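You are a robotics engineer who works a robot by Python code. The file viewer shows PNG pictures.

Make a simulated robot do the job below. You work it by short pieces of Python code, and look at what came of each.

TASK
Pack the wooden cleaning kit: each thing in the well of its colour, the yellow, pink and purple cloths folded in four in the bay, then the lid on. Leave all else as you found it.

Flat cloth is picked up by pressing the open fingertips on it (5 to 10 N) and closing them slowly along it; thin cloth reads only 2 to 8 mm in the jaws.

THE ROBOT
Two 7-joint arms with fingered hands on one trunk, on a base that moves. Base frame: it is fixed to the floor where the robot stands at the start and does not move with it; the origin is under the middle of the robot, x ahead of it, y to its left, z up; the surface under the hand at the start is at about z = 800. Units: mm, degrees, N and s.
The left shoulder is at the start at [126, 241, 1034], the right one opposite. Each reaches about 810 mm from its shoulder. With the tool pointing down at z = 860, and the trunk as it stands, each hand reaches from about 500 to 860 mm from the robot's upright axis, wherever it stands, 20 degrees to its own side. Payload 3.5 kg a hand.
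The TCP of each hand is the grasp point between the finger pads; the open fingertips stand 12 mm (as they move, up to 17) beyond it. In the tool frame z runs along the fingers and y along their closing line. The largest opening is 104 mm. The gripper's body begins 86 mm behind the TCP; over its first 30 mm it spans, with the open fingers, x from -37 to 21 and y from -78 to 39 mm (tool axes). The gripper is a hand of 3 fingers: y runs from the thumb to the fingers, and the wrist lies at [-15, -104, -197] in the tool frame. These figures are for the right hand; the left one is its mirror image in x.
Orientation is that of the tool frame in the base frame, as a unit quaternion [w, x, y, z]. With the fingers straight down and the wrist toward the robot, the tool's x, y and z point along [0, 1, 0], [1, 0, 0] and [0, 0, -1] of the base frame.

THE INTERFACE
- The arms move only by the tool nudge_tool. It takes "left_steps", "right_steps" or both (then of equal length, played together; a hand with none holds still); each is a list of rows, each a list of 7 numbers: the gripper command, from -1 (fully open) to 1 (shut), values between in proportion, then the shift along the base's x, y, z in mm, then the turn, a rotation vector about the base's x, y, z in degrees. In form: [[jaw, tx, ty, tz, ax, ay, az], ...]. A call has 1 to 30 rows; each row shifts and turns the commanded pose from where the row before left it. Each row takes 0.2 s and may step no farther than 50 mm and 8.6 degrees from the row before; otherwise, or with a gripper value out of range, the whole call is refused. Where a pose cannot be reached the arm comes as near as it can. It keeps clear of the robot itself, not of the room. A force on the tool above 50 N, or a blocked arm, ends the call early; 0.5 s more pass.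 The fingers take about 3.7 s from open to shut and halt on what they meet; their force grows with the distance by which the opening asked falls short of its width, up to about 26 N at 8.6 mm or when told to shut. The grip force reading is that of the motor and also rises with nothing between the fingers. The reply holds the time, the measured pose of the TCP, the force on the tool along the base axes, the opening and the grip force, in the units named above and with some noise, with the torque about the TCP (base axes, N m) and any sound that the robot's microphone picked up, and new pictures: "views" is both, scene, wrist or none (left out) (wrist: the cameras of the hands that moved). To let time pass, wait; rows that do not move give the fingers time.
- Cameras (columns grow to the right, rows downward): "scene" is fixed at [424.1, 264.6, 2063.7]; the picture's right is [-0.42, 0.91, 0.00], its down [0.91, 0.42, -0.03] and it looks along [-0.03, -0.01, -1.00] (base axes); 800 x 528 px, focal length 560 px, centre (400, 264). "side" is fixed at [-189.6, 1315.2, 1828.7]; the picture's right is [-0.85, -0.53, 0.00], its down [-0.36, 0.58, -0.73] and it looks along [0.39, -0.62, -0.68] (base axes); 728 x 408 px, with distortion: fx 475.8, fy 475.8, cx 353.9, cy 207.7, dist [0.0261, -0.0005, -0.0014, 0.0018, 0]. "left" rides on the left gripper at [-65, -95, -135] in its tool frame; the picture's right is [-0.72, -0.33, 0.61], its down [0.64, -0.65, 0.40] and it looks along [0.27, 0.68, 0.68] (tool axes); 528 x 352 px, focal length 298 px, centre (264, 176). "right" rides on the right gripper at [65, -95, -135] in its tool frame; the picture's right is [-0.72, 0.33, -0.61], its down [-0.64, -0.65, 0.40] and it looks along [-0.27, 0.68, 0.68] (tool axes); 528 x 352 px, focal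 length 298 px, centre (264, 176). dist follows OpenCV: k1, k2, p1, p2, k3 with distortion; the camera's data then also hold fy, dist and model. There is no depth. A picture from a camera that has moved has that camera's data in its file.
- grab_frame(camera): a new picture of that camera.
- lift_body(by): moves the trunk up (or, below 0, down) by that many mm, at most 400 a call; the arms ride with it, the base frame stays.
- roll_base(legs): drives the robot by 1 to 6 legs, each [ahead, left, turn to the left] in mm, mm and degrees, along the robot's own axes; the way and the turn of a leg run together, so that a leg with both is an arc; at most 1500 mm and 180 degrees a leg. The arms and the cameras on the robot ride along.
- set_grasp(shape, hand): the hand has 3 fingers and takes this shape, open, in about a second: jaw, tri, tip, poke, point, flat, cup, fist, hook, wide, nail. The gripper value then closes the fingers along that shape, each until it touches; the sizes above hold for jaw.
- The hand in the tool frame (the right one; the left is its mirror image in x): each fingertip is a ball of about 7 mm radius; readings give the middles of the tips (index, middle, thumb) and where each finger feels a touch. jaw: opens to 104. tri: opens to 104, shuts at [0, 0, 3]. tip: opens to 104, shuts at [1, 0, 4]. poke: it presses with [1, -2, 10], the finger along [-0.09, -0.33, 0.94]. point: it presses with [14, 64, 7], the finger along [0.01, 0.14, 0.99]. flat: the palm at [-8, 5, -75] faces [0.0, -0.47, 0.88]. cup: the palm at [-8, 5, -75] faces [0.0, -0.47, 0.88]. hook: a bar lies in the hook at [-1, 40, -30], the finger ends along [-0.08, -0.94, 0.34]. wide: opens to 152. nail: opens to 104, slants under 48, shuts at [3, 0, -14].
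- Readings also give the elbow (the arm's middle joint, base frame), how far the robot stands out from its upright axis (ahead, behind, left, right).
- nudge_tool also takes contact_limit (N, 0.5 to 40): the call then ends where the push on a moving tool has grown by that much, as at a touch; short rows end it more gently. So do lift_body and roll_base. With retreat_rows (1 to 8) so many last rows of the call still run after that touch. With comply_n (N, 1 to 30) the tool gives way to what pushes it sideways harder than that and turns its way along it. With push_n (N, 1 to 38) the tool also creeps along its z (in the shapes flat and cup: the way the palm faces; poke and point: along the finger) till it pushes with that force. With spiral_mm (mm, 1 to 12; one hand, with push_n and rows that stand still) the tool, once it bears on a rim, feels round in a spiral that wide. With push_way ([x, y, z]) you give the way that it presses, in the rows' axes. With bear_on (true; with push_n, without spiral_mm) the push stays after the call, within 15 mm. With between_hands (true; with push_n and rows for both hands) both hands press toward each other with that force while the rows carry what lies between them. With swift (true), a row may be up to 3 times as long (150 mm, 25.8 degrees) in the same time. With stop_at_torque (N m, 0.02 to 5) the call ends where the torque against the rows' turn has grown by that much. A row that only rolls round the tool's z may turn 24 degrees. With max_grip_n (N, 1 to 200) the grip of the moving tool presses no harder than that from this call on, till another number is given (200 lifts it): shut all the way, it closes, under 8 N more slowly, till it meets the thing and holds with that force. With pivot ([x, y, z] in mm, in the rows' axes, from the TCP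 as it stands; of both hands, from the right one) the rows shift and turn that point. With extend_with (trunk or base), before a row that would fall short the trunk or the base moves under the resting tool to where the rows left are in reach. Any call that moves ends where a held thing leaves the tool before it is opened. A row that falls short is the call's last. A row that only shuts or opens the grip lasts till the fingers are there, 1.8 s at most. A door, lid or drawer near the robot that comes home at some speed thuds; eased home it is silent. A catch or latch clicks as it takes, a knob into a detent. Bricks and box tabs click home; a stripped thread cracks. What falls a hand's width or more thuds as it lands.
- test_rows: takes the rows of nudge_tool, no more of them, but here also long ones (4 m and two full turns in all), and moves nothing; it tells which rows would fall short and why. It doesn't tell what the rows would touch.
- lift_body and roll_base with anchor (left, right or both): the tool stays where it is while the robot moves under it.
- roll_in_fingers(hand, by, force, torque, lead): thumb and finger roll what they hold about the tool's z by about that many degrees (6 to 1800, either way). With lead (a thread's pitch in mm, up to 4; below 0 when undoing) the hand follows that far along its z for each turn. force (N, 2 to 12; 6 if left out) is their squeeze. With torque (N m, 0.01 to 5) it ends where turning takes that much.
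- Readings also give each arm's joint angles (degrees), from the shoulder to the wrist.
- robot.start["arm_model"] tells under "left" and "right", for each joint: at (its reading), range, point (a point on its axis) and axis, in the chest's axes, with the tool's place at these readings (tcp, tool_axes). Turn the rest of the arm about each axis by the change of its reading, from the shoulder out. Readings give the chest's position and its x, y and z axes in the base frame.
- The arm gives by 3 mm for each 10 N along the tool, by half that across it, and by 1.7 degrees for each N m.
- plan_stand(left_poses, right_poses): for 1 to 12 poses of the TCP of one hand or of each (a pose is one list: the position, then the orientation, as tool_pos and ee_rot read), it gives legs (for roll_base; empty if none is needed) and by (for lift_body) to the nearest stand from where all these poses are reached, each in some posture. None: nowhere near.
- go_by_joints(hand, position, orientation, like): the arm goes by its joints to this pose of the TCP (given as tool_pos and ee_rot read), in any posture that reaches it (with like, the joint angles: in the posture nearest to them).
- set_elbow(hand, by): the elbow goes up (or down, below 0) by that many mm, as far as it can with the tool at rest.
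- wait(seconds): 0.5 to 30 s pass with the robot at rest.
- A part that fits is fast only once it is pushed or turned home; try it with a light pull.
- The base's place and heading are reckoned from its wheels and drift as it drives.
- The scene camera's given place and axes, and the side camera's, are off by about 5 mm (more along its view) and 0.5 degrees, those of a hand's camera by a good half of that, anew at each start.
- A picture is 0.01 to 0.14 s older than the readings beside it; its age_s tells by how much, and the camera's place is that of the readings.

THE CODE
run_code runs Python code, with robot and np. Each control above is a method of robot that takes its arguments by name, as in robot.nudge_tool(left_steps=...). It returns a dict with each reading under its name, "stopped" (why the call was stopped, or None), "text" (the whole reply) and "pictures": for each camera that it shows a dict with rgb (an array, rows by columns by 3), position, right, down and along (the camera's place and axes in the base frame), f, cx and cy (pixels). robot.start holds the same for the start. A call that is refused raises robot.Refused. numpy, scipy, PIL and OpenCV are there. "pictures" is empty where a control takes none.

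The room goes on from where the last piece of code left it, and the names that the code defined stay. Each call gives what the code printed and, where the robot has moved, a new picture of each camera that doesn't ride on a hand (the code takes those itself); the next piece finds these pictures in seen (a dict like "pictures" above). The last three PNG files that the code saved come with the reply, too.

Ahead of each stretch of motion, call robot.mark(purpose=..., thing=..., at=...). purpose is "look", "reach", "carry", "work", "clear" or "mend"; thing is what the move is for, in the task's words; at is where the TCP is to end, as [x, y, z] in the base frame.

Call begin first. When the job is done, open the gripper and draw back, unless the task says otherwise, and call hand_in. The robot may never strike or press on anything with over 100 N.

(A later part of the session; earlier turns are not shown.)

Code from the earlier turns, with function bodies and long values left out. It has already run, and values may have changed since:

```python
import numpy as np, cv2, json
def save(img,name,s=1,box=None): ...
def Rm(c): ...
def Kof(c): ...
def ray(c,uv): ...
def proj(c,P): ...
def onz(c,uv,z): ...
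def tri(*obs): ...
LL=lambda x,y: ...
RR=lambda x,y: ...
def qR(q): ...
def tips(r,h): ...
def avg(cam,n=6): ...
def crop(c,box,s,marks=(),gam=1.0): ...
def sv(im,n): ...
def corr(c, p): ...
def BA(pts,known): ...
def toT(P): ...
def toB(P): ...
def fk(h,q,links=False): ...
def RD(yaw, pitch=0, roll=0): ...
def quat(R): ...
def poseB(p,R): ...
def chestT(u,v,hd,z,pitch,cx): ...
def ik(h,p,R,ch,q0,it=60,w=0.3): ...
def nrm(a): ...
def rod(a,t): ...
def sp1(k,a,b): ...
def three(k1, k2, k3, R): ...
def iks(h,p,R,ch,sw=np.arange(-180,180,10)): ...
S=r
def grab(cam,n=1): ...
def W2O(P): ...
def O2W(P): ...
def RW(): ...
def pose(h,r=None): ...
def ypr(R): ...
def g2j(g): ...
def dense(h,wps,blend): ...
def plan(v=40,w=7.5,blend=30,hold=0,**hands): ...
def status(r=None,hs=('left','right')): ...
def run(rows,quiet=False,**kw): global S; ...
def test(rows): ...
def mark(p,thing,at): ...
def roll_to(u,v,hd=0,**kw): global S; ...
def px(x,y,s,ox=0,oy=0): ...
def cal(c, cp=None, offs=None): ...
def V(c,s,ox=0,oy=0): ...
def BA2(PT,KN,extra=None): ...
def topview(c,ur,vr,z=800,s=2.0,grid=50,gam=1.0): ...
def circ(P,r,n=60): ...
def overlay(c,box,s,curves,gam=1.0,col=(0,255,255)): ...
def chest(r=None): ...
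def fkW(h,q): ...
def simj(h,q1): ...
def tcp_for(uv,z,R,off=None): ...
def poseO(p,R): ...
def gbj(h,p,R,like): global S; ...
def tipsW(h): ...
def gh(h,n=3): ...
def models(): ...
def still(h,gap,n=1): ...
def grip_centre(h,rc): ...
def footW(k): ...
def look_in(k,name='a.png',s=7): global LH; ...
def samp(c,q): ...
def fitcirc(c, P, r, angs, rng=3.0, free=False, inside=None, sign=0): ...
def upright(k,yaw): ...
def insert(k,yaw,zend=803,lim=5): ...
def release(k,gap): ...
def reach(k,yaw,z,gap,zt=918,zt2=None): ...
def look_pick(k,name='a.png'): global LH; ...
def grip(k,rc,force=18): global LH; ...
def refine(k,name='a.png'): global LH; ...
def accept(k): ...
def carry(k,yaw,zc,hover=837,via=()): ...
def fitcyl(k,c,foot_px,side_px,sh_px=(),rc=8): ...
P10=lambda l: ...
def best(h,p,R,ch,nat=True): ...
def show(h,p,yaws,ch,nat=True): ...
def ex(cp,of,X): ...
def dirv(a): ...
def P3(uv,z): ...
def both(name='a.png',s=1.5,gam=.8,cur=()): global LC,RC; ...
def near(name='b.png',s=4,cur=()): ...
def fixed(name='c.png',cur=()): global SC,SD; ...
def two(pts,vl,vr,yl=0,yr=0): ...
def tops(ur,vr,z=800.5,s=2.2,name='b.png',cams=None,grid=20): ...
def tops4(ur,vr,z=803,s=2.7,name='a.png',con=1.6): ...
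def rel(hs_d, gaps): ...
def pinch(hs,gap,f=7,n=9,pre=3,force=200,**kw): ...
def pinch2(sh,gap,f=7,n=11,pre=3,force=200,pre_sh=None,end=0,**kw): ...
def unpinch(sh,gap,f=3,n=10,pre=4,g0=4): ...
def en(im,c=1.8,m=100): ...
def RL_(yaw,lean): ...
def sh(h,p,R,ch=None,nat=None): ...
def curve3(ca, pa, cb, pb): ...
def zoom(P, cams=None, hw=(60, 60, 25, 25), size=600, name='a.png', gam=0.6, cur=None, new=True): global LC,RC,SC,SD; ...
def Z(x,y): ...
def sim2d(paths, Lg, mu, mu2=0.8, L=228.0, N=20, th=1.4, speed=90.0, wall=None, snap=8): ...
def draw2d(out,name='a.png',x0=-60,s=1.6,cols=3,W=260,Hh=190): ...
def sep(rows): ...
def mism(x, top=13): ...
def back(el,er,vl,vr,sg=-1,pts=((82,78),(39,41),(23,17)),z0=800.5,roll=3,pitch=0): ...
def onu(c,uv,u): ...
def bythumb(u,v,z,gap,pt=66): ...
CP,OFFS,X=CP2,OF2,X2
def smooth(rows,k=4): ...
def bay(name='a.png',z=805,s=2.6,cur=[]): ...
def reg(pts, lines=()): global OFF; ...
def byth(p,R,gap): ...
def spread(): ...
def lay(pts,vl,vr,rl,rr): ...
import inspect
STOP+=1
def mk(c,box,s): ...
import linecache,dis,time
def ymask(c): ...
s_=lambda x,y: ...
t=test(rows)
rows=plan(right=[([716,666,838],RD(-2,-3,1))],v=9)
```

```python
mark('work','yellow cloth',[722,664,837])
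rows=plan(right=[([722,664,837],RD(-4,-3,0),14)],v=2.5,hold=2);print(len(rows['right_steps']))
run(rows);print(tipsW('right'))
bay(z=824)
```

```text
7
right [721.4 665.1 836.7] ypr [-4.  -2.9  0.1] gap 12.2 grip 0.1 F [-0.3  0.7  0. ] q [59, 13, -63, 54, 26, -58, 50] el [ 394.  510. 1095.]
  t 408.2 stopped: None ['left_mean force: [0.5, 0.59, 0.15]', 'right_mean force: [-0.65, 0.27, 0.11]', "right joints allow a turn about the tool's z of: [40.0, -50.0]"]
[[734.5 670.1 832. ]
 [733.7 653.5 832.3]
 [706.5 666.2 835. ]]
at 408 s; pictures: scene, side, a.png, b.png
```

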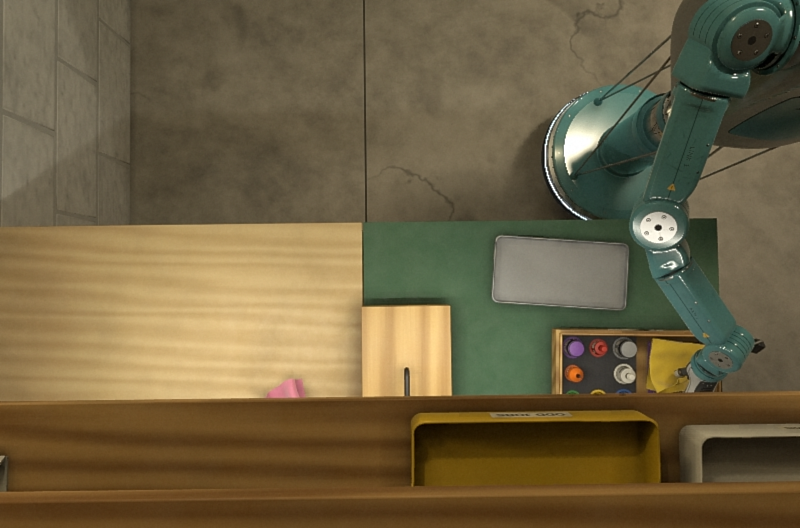

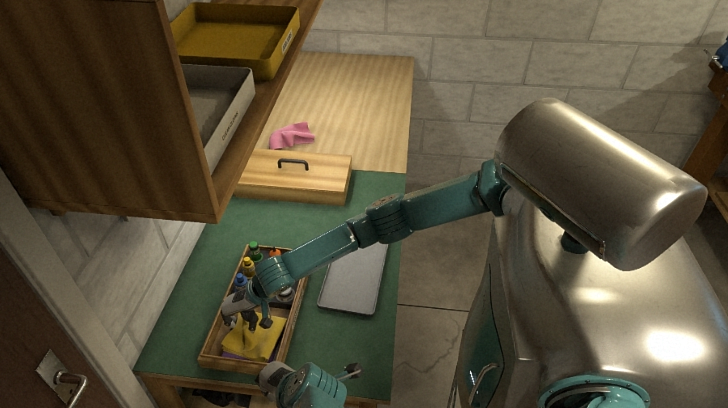

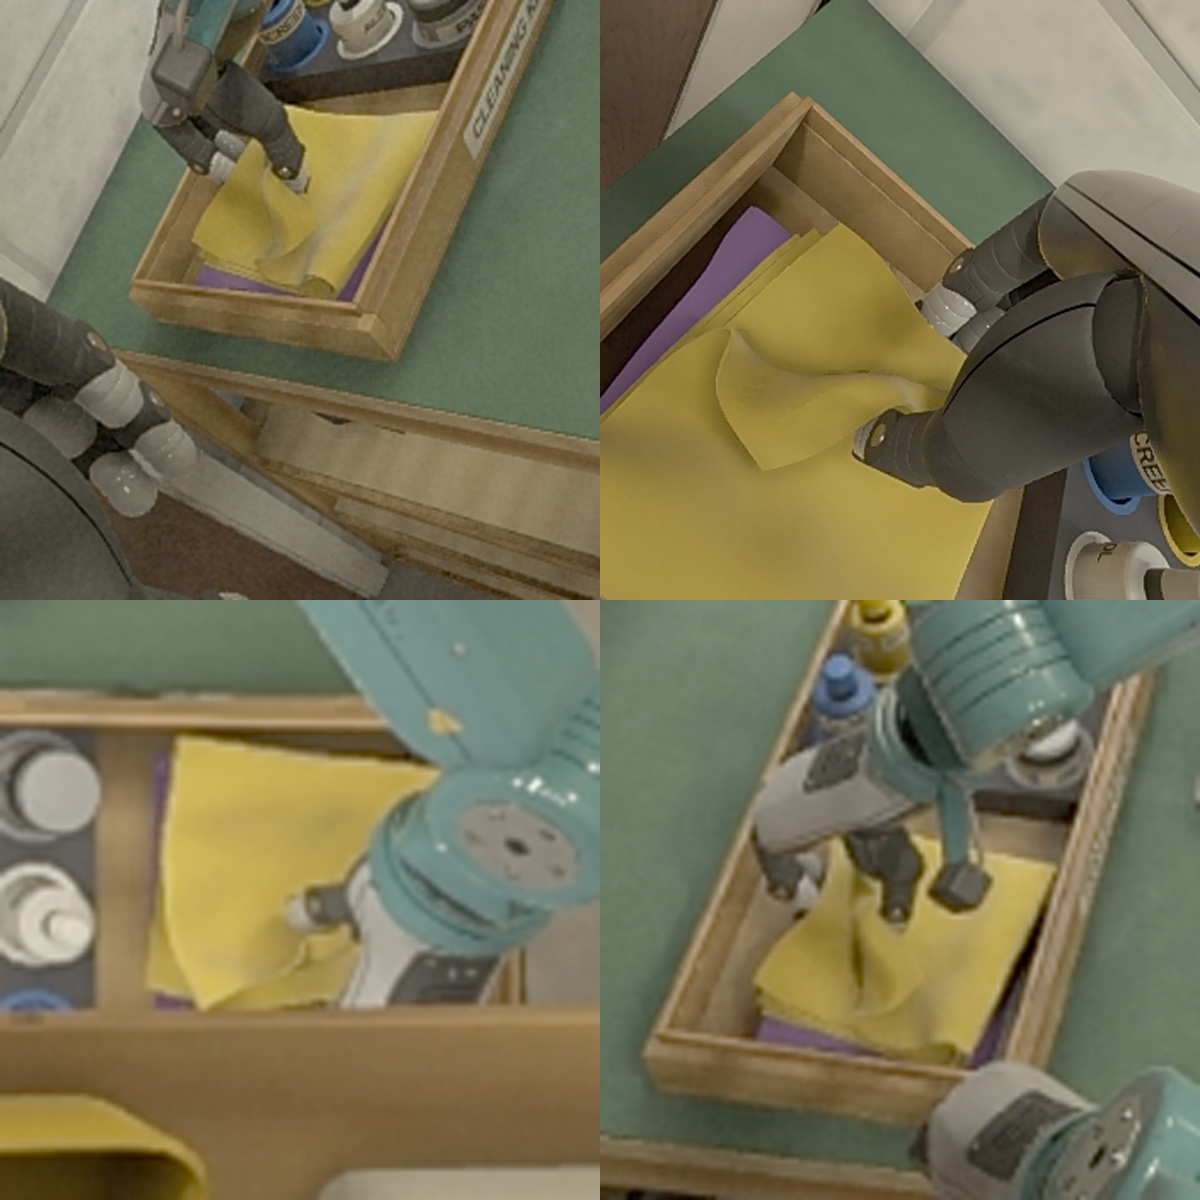

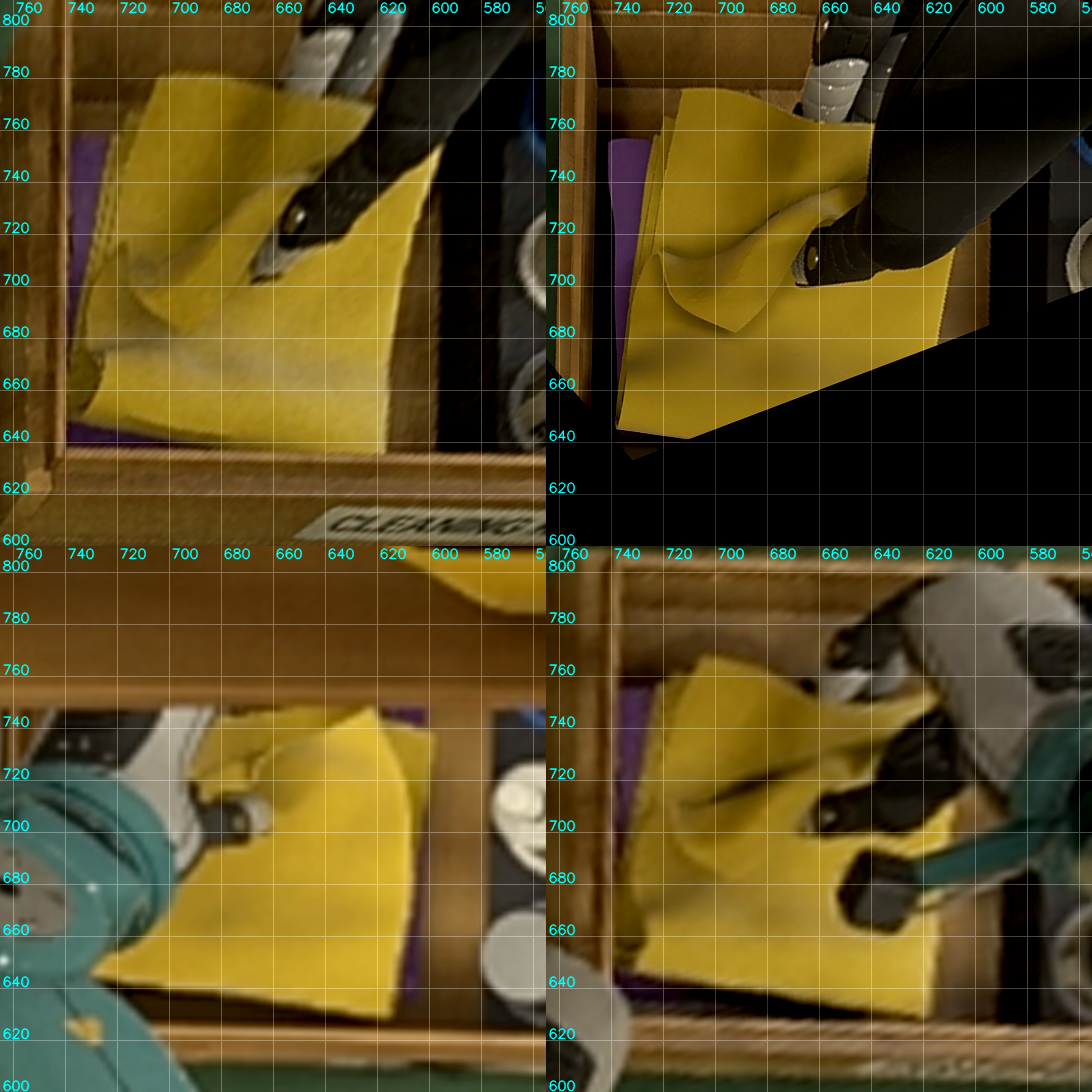

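```python
wp=[byth([715,679,834],RD(4,10),24),byth([734,698,840],RD(15,22),30),byth([756,714,847],RD(20,26),30),byth([752,710,875],RD(18,24),30),([690,660,945],RD(8,10),30)]
for w in wp: print(w[0].round())
rows=plan(right=wp,v=[8,9,10,12,24],w=5,blend=6,hold=1)
t=test(rows);print(len(rows['right_steps']),t)
if 'short' not in t:
    mark('work','yellow cloth',[690,660,945]);run(rows)
bay(z=826)
```

```text
[734. 680. 840.]
[754. 703. 852.]
[774. 721. 860.]
[771. 716. 887.]
Traceback (most recent call last):
  File "code175", line 2, in <module>
    for w in wp: print(w[0].round())
                       ^^^^^^^^^^
AttributeError: 'list' object has no attribute 'round'. Did you mean: 'count'?
at 408 s; pictures: none, as the robot has not moved
```

```python
rows=plan(right=wp,v=[8,9,10,12,24],w=5,blend=6,hold=1)
t=test(rows);print(len(rows['right_steps']),t)
if 'short' not in t:
    mark('work','yellow cloth',[690,660,945]);run(rows)
bay(z=826)
```

```text
19 every row is in reach
right fingertips at the last pose, as now bent (base frame): [[332.0, 905.0, 943.0], [342.0, 891.0, 944.0], [312.0, 884.0, 939.0]]
right [690.4 658.6 944.8] ypr [ 7.9  9.9 -0.5] gap 26.6 grip 0.0 F [ 0.4 -0.1  1. ] q [60, 32, -66, 92, 24, -64, 54] el [ 376.  413. 1116.]
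  t 412.2 stopped: None ["right joints allow a turn about the tool's z of: [110.0, -100.0]"]
at 412 s; pictures: scene, side, a.png, b.png
```

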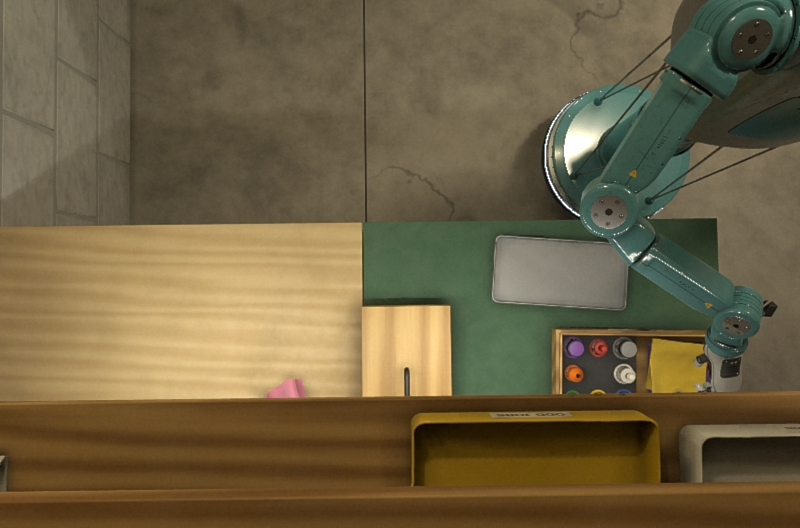

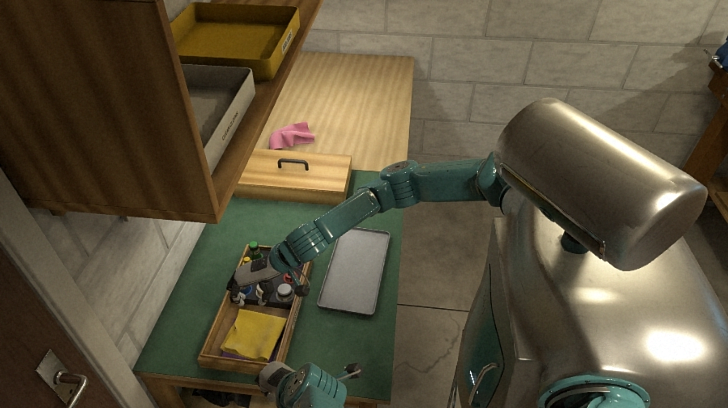

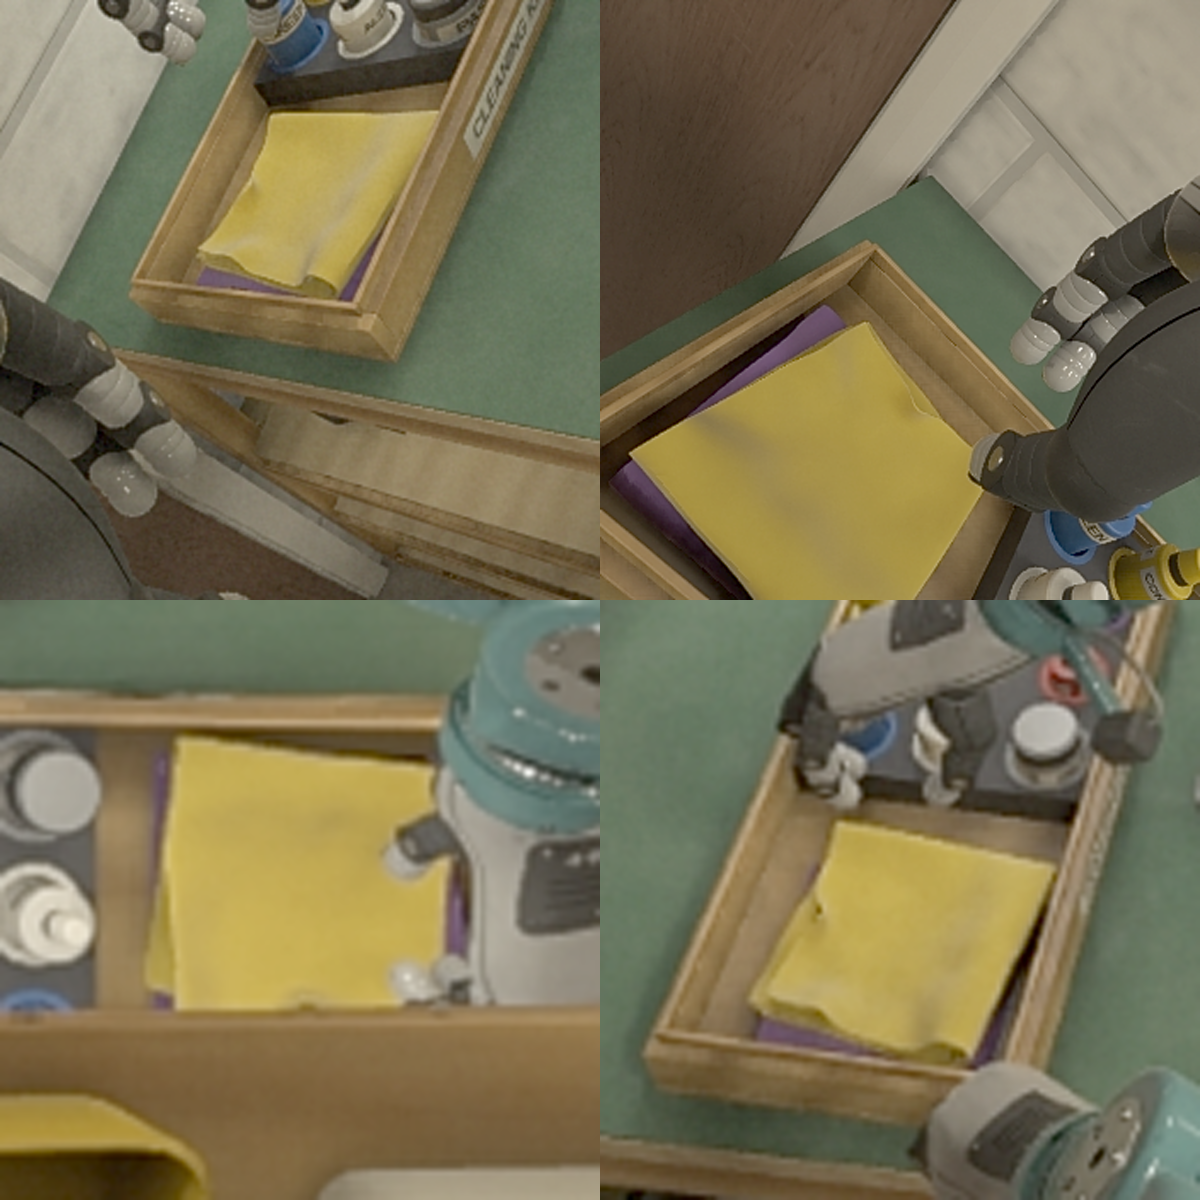

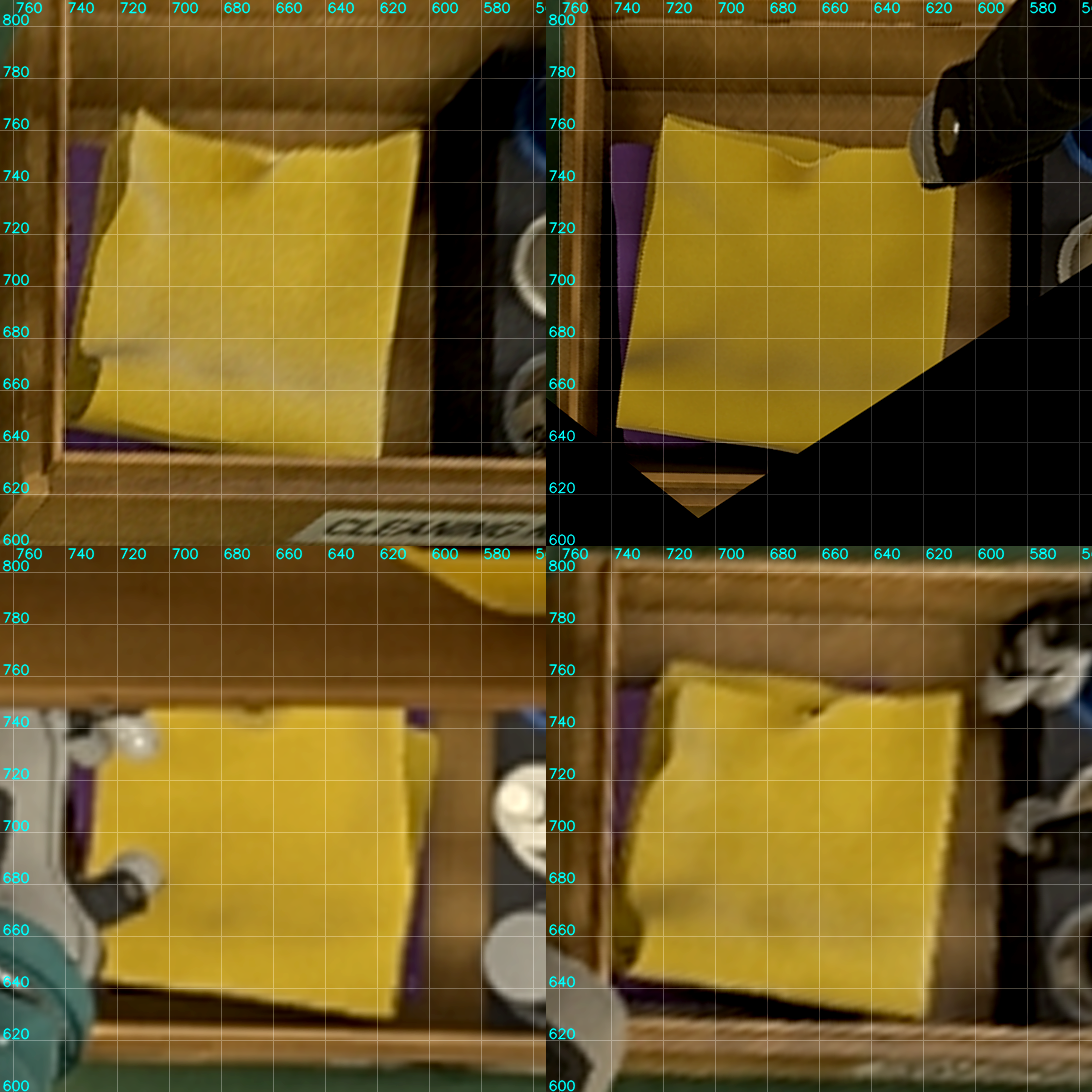

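```python
print([ (k,S[k]) for k in S if 'stand' in k or 'robot' in k])
mark('reach','pink cloth',(563,-195,975))
roll_to(88,-305);STOP+=1;OFFS[STOP]=OFFS[4].copy();OFF=OFFS[STOP].copy()
both('a.png',1.5)
```

```text
[('robot x, y, heading', [-273.6, 731.2, 28.3]), ('stands out', [660.0, 240.0, 460.0, 450.0])]
base [  87.5 -331.4    0. ] 0.49442891111170173
left [ 555.2 -238.6  974.6] ypr [-34.7   0.3  -0.3] gap 38.2 grip 0.0 F [1.3 0.1 0.4] q [112, 33, -129, 115, 48, -36, 72] el [ 392.   55. 1320.]
right [ 688.9 -471.8  944.8] ypr [ 6.7  9.9 -0.6] gap 26.6 grip 0.1 F [0.6 0.6 0.9] q [60, 32, -66, 92, 24, -64, 54] el [ 368. -710. 1116.]
  t 418.0 stopped: None []
at 418 s; pictures: scene, side, a.png
```

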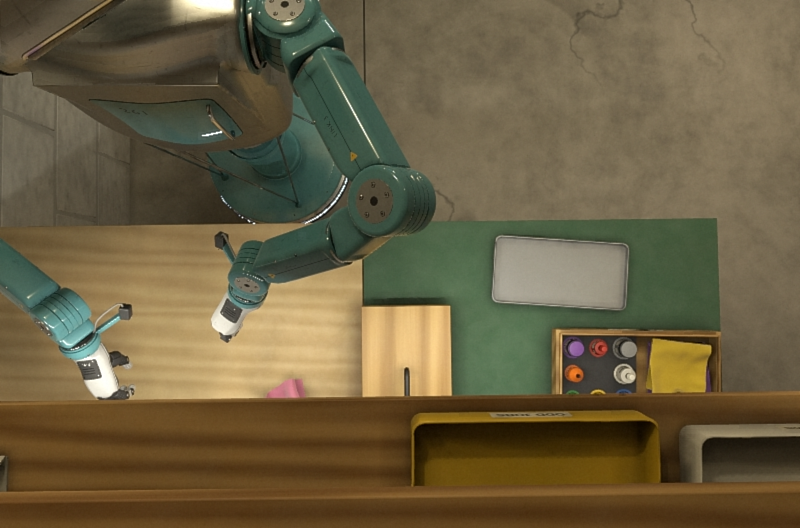

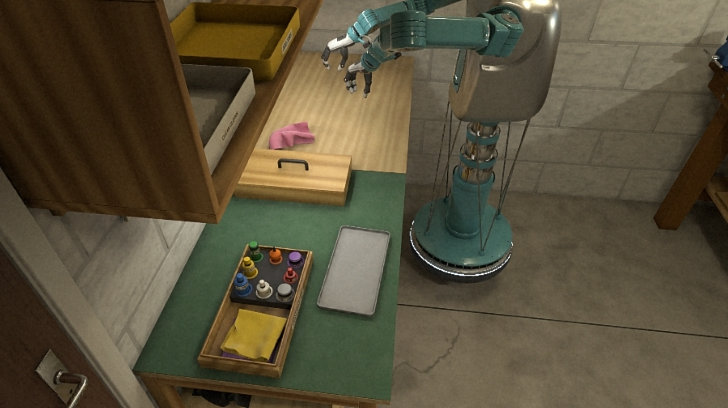

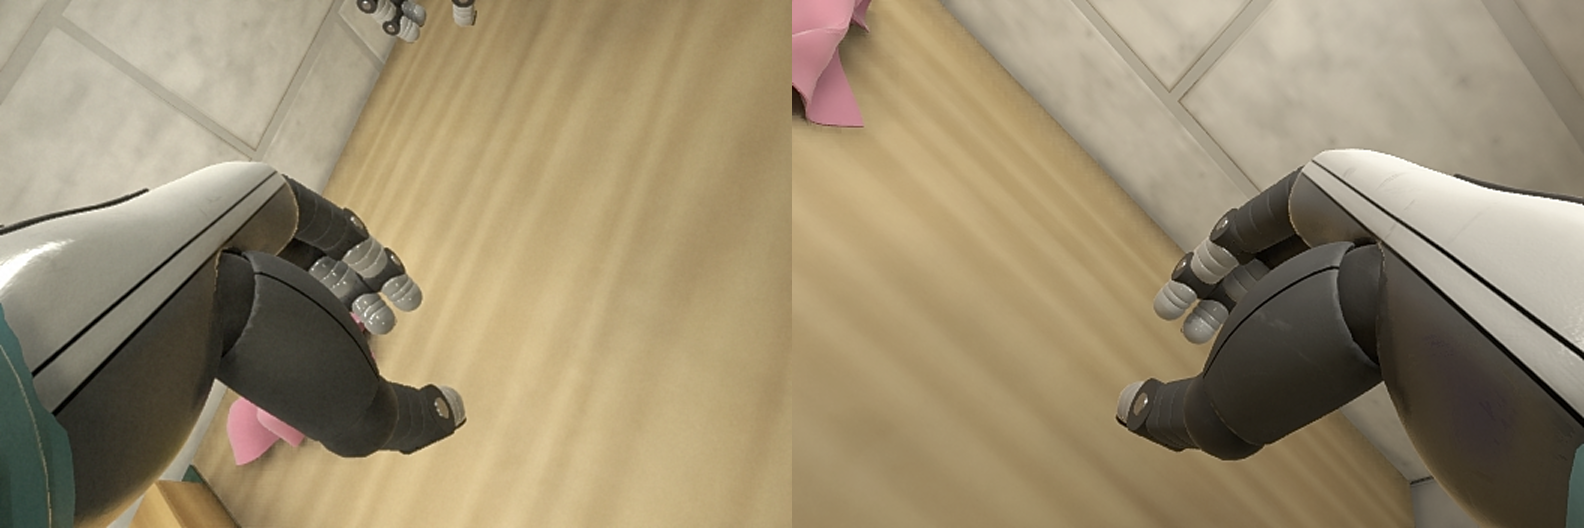

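```python
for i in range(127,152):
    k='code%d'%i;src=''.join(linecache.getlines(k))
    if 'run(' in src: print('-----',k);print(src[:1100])
SC,SD=grab('scene',8),grab('side',8)
sv(np.hstack([cv2.resize(crop(SD,(260,112,324,160),12,gam=.9),(768,576)),cv2.resize(crop(SC,(258,364,322,412),12,gam=.9),(768,576))]),'a.png')
```

```text
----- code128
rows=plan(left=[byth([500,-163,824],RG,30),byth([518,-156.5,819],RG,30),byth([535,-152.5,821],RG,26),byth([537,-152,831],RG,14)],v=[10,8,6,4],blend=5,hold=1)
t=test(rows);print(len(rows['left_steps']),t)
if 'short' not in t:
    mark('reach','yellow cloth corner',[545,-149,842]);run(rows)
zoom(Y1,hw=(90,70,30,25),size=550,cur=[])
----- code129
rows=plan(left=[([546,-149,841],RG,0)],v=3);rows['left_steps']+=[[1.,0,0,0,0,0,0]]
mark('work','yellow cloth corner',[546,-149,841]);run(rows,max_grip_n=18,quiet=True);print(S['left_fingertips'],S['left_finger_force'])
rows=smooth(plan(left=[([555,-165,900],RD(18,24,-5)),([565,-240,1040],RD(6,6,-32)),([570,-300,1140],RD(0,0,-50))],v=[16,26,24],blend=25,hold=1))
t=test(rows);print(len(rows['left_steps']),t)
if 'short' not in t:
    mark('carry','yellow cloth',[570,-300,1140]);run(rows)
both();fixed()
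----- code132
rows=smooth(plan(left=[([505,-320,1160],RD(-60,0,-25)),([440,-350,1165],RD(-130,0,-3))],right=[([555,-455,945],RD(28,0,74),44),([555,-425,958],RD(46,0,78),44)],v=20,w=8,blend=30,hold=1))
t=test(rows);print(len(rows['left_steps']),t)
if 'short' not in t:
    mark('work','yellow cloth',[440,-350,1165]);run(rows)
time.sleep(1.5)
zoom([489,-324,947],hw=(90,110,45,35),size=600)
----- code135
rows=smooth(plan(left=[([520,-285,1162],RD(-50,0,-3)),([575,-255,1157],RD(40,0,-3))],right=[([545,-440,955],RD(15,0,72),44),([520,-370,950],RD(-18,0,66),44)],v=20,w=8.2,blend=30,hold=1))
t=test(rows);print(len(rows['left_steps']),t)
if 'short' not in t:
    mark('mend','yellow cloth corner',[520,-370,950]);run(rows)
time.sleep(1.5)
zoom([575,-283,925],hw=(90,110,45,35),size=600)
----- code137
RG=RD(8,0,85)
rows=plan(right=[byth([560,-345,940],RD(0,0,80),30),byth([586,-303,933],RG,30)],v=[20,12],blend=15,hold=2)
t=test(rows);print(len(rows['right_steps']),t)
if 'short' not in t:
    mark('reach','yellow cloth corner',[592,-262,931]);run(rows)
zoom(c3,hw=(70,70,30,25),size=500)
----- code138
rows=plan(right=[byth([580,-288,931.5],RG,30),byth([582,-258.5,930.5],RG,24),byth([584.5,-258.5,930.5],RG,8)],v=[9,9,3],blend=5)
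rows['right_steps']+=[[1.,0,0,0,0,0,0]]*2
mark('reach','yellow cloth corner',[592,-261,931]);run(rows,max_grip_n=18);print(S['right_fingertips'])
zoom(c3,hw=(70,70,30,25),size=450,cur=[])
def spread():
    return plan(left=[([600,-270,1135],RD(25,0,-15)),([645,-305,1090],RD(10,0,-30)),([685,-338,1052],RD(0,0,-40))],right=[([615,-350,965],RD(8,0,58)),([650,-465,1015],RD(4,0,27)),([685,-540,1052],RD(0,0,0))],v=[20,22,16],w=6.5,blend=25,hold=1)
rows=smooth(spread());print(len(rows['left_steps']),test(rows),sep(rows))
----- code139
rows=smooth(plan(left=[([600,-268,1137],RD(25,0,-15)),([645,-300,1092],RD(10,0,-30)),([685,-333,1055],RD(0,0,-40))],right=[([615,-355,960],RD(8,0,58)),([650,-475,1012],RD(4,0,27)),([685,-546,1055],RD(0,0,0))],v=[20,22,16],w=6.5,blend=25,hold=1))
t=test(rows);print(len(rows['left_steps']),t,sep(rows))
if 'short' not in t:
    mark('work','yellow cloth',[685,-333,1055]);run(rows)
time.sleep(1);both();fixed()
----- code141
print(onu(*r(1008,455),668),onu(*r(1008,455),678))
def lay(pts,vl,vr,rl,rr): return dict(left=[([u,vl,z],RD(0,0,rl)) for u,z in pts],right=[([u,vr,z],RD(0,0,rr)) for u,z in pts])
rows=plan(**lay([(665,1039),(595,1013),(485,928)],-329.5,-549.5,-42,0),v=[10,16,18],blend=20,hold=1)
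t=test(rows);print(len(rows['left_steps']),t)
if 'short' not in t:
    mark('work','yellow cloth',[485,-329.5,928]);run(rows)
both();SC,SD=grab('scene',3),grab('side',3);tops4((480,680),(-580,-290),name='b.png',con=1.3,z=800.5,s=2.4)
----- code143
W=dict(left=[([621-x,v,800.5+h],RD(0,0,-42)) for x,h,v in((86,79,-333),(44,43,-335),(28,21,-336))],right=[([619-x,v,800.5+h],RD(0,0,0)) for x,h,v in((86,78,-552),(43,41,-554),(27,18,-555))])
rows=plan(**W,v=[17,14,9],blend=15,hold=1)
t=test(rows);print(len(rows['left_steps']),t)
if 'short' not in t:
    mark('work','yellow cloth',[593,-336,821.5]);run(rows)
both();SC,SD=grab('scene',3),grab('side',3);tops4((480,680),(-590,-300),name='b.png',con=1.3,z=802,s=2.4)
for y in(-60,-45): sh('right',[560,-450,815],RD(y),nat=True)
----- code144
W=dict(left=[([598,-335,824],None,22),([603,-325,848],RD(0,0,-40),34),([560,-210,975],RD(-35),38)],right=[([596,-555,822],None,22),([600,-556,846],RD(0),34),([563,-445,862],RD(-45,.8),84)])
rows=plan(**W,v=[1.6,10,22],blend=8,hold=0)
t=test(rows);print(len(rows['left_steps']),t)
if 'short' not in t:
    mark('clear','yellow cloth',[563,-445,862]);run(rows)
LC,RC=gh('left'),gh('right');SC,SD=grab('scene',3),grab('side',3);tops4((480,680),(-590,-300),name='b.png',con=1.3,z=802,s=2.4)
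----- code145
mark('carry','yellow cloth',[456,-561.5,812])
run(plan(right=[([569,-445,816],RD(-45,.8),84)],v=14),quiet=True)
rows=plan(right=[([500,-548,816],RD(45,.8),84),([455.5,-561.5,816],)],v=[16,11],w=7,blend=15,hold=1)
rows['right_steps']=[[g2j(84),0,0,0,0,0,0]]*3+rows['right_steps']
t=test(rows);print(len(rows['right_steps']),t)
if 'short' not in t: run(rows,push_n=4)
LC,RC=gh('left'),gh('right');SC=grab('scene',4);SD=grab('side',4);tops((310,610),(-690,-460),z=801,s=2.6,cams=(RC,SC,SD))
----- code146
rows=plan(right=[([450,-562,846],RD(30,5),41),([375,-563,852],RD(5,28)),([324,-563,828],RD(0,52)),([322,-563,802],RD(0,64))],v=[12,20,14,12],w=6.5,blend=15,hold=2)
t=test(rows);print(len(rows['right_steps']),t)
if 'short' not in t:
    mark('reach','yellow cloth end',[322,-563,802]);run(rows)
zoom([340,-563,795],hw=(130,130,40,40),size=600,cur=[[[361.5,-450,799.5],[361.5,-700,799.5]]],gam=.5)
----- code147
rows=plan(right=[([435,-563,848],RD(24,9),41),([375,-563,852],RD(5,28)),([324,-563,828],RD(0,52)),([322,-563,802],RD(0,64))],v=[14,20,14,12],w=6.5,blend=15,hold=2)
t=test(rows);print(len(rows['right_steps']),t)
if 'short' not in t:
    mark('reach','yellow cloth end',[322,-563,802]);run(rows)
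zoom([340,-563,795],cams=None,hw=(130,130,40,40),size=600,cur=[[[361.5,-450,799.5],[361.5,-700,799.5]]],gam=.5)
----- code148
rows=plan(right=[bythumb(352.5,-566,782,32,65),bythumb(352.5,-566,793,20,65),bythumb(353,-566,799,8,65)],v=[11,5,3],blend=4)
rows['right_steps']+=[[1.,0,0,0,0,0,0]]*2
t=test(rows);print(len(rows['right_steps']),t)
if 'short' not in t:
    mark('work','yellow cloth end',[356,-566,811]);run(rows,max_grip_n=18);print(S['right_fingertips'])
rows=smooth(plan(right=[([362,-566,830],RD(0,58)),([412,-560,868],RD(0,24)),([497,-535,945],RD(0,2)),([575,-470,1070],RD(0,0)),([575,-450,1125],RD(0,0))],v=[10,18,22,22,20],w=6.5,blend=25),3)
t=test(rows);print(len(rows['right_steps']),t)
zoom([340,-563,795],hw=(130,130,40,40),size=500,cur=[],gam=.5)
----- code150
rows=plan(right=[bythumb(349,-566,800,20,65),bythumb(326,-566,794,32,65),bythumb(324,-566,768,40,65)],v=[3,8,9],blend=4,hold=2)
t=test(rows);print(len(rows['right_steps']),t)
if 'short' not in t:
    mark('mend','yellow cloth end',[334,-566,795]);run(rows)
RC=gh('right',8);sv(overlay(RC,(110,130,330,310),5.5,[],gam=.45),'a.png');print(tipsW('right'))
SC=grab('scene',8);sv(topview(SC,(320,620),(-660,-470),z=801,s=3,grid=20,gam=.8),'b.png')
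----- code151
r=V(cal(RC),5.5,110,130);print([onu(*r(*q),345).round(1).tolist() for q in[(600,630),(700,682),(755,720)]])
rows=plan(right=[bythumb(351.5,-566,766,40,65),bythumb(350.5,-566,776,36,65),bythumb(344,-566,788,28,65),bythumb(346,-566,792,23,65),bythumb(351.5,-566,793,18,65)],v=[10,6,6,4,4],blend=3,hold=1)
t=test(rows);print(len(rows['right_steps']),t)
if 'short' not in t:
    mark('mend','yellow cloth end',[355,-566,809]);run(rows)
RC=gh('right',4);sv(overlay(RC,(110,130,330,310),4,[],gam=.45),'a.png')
at 418 s; pictures: a.png
```

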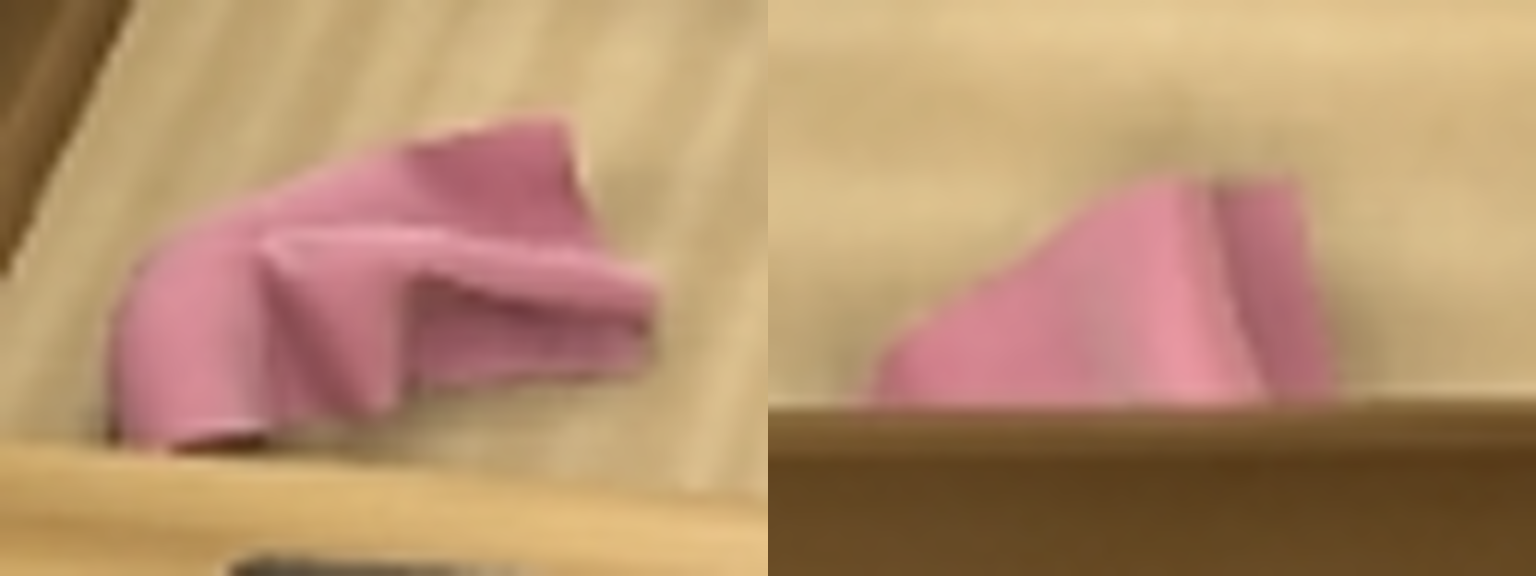

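```python
rows=smooth(plan(left=[([635,-165,890],RD(0,22),30)],right=[([665,-410,925],RD(42,14),36)],v=22,w=7,hold=1),3)
t=test(rows);print(len(rows['left_steps']),t)
if 'short' not in t:
    mark('reach','pink cloth corner',[635,-165,890]);run(rows)
LC,RC=gh('left',5),gh('right',5)
sv(crop(LC,(150,90,480,352),4,gam=.8),'a.png');sv(crop(RC,(0,60,330,322),4,gam=.8),'b.png')
```

```text
11 every row is in reach
left fingertips at the last pose, as now bent (base frame): [[668.0, 142.0, 896.0], [661.0, 157.0, 896.0], [621.0, 125.0, 877.0]]
right fingertips at the last pose, as now bent (base frame): [[781.0, -47.0, 926.0], [797.0, -54.0, 926.0], [771.0, -91.0, 917.0]]
left [ 635.  -165.8  890.4] ypr [-0.  22.1  0. ] gap 29.5 grip 0.1 F [-0.6 -0.1 -0.8] q [79, 38, -114, 102, -1, -61, 109] el [ 367.   67. 1180.]
right [ 664.8 -410.7  925.1] ypr [41.9 14.1  0. ] gap 32.8 grip 0.0 F [ 1.  -0.5  0.5] q [64, 32, -76, 84, 54, -34, 14] el [ 366. -716. 1130.]
  t 420.5 stopped: None ["left joints allow a turn about the tool's z of: [340.0, -170.0]", "right joints allow a turn about the tool's z of: [150.0, -10.0]"]
at 421 s; pictures: scene, side, a.png, b.png
```

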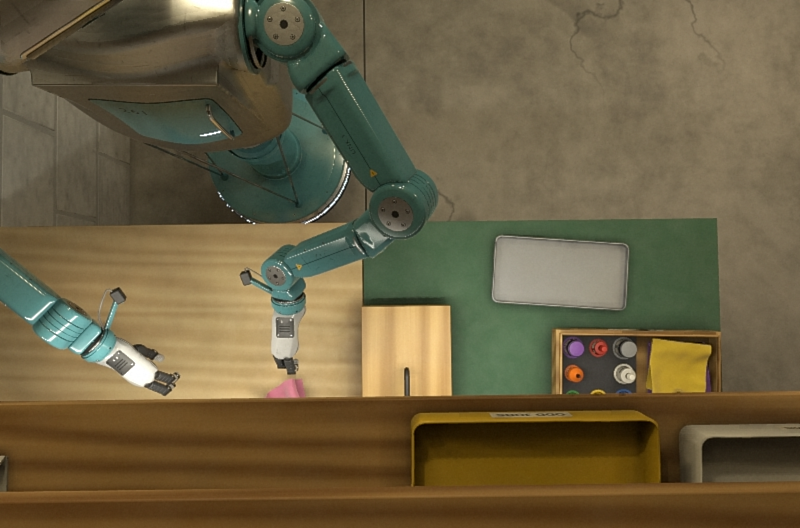

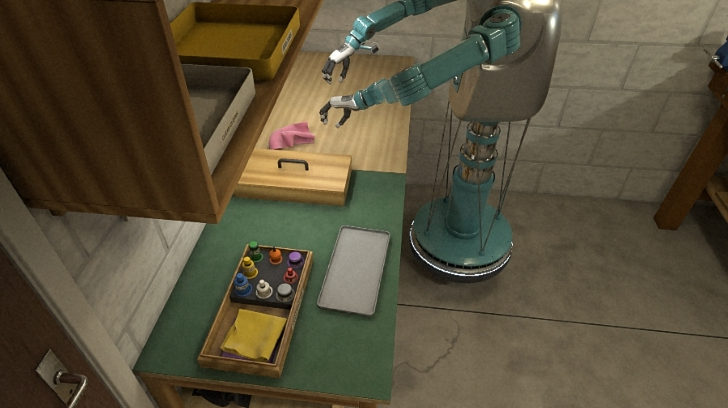

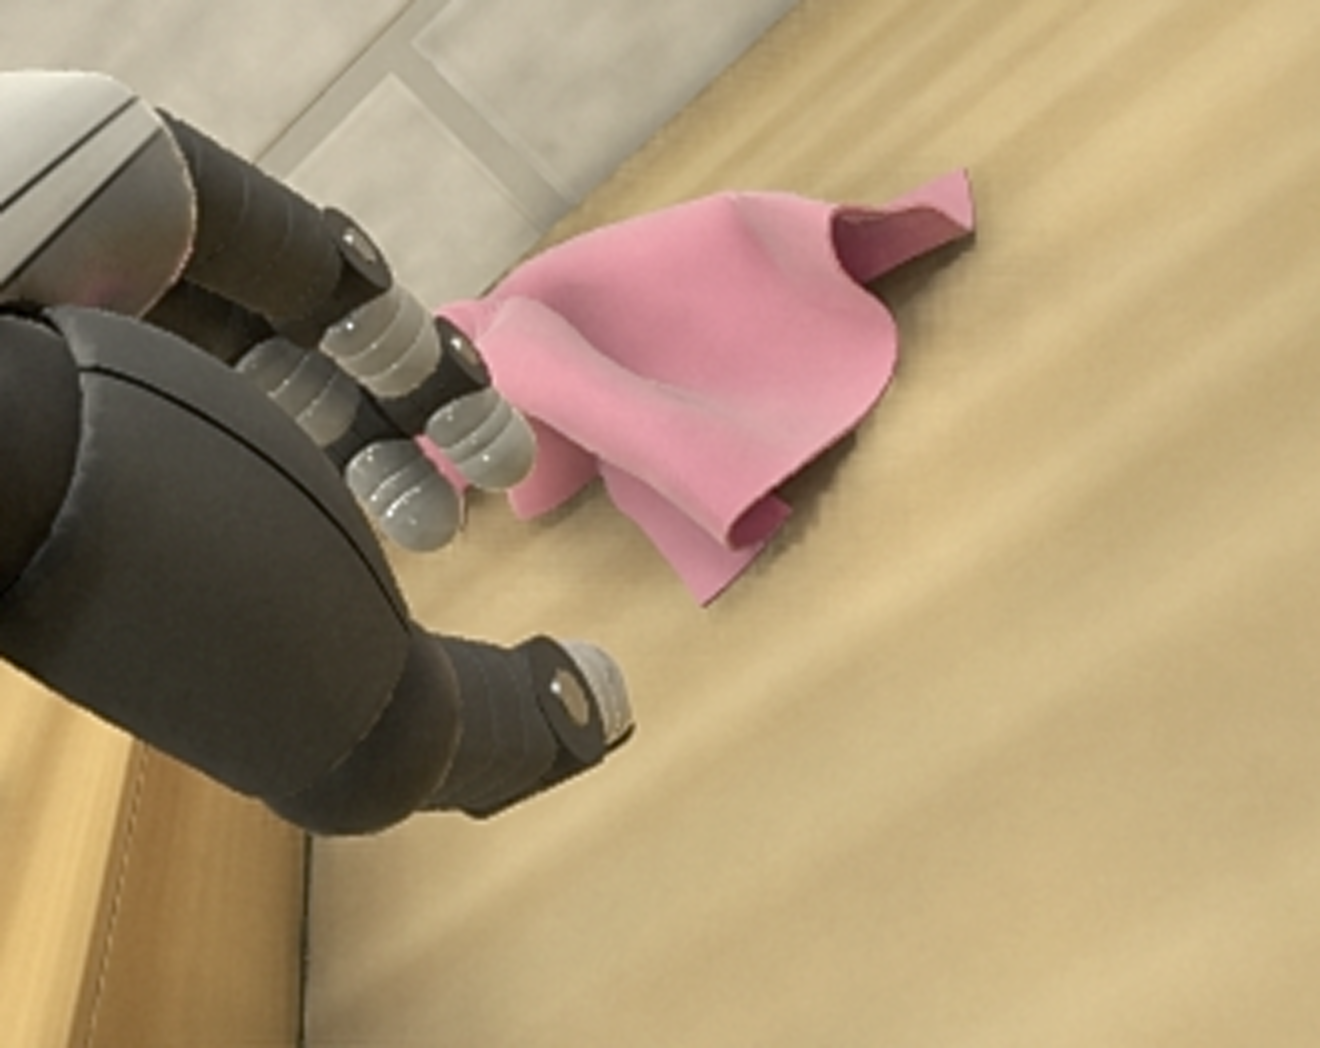

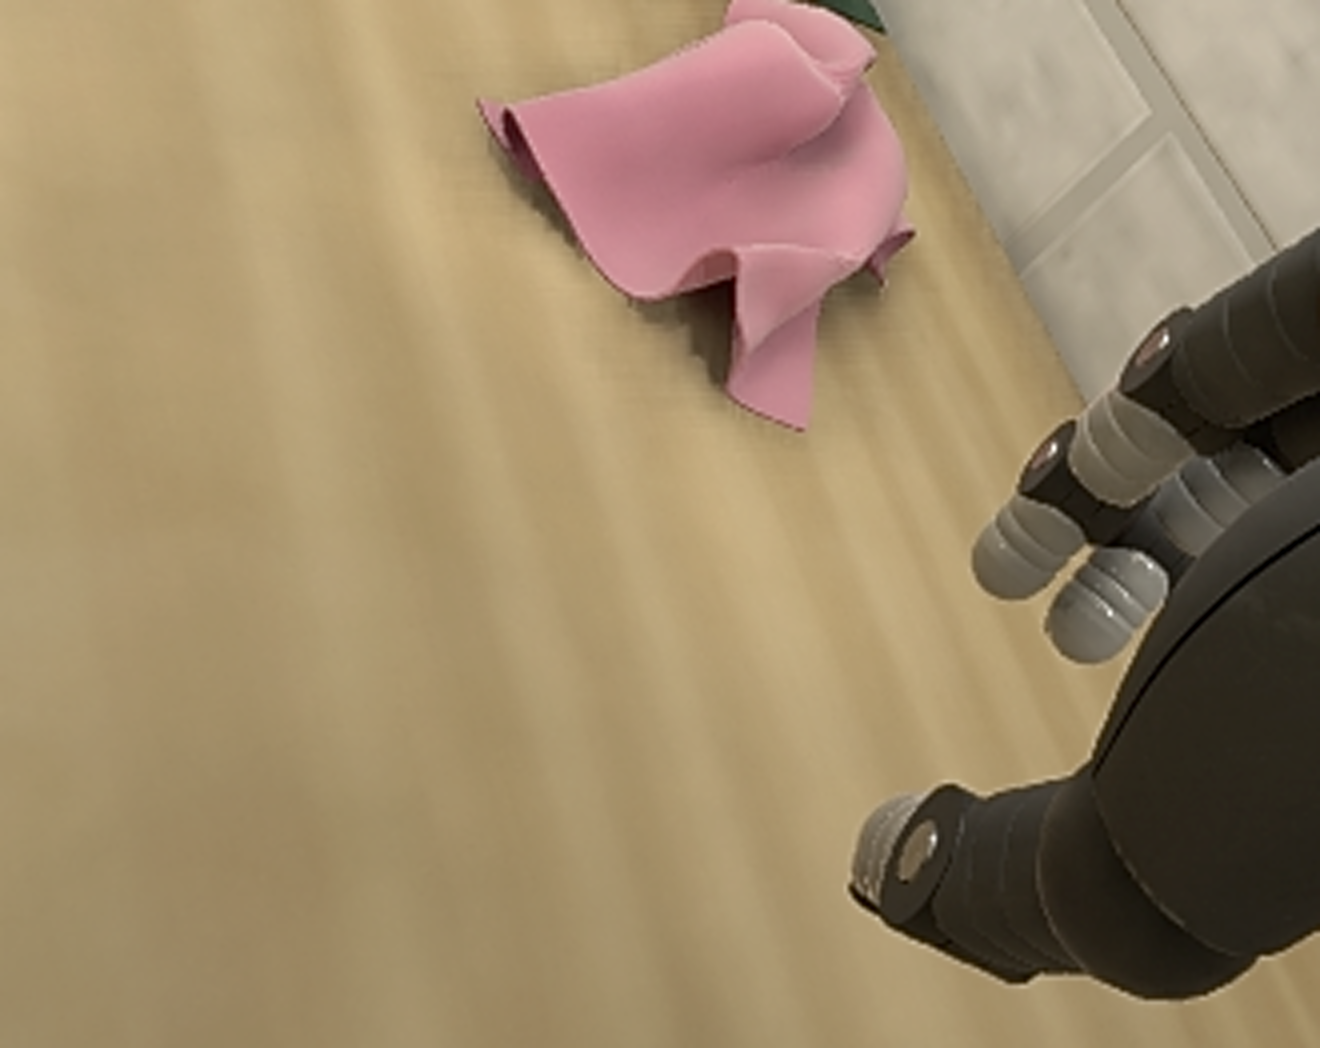

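```python
l,r=V(cal(LC),4,150,90),V(cal(RC),4,0,60)
print('A',tri(l(704,606),r(478,100)),onz(l(704,606)[0],[l(704,606)[1]],800.5),onz(r(478,100)[0],[r(478,100)[1]],800.5))
print('B',tri(l(966,170),r(805,431)),onz(l(966,170)[0],[l(966,170)[1]],800.5),onz(r(805,431)[0],[r(805,431)[1]],800.5))
print('B knee',tri(l(973,233),r(728,395)))
print('tube',tri(l(728,540),r(508,108)),'arch',tri(l(835,207),r(730,250)))
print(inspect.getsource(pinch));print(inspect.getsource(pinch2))
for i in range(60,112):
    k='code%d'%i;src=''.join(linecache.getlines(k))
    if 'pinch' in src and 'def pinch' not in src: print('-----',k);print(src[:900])
```

```text
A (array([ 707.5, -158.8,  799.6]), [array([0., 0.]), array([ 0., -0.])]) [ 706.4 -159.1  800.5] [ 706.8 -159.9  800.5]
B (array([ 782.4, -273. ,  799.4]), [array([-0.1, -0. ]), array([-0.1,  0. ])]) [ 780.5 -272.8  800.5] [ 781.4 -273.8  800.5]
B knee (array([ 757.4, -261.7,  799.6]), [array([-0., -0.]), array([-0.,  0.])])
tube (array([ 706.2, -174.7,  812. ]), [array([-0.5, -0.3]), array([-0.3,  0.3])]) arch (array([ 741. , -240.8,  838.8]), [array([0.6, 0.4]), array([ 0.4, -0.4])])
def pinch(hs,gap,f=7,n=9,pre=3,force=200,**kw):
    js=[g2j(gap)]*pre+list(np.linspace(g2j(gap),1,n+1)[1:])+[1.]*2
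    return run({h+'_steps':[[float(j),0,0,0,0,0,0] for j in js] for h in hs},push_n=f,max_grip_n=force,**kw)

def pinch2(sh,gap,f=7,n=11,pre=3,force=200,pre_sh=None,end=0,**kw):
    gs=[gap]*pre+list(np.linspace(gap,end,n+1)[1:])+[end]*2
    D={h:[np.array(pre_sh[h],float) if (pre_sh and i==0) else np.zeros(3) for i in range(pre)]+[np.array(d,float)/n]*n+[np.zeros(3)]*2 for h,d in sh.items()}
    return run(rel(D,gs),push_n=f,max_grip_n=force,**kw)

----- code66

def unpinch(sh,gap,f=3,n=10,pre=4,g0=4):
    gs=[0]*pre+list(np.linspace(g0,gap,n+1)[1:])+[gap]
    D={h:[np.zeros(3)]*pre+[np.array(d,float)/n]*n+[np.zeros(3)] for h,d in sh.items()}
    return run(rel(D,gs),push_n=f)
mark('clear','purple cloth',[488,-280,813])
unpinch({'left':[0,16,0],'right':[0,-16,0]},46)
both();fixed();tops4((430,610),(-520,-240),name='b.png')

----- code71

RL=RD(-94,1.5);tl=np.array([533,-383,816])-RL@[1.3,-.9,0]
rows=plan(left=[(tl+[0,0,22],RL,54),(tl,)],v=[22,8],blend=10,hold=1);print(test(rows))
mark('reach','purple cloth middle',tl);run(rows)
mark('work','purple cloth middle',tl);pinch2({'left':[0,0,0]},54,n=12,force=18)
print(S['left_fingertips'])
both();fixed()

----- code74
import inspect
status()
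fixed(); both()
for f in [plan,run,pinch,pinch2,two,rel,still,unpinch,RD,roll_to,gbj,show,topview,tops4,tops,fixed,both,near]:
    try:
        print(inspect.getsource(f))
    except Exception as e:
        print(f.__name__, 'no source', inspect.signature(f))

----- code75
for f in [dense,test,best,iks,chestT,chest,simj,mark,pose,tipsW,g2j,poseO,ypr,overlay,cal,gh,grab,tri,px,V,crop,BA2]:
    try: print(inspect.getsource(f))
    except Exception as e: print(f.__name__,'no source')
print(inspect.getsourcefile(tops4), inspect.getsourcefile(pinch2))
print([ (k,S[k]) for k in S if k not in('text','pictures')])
at 421 s; pictures: none, as the robot has not moved
```

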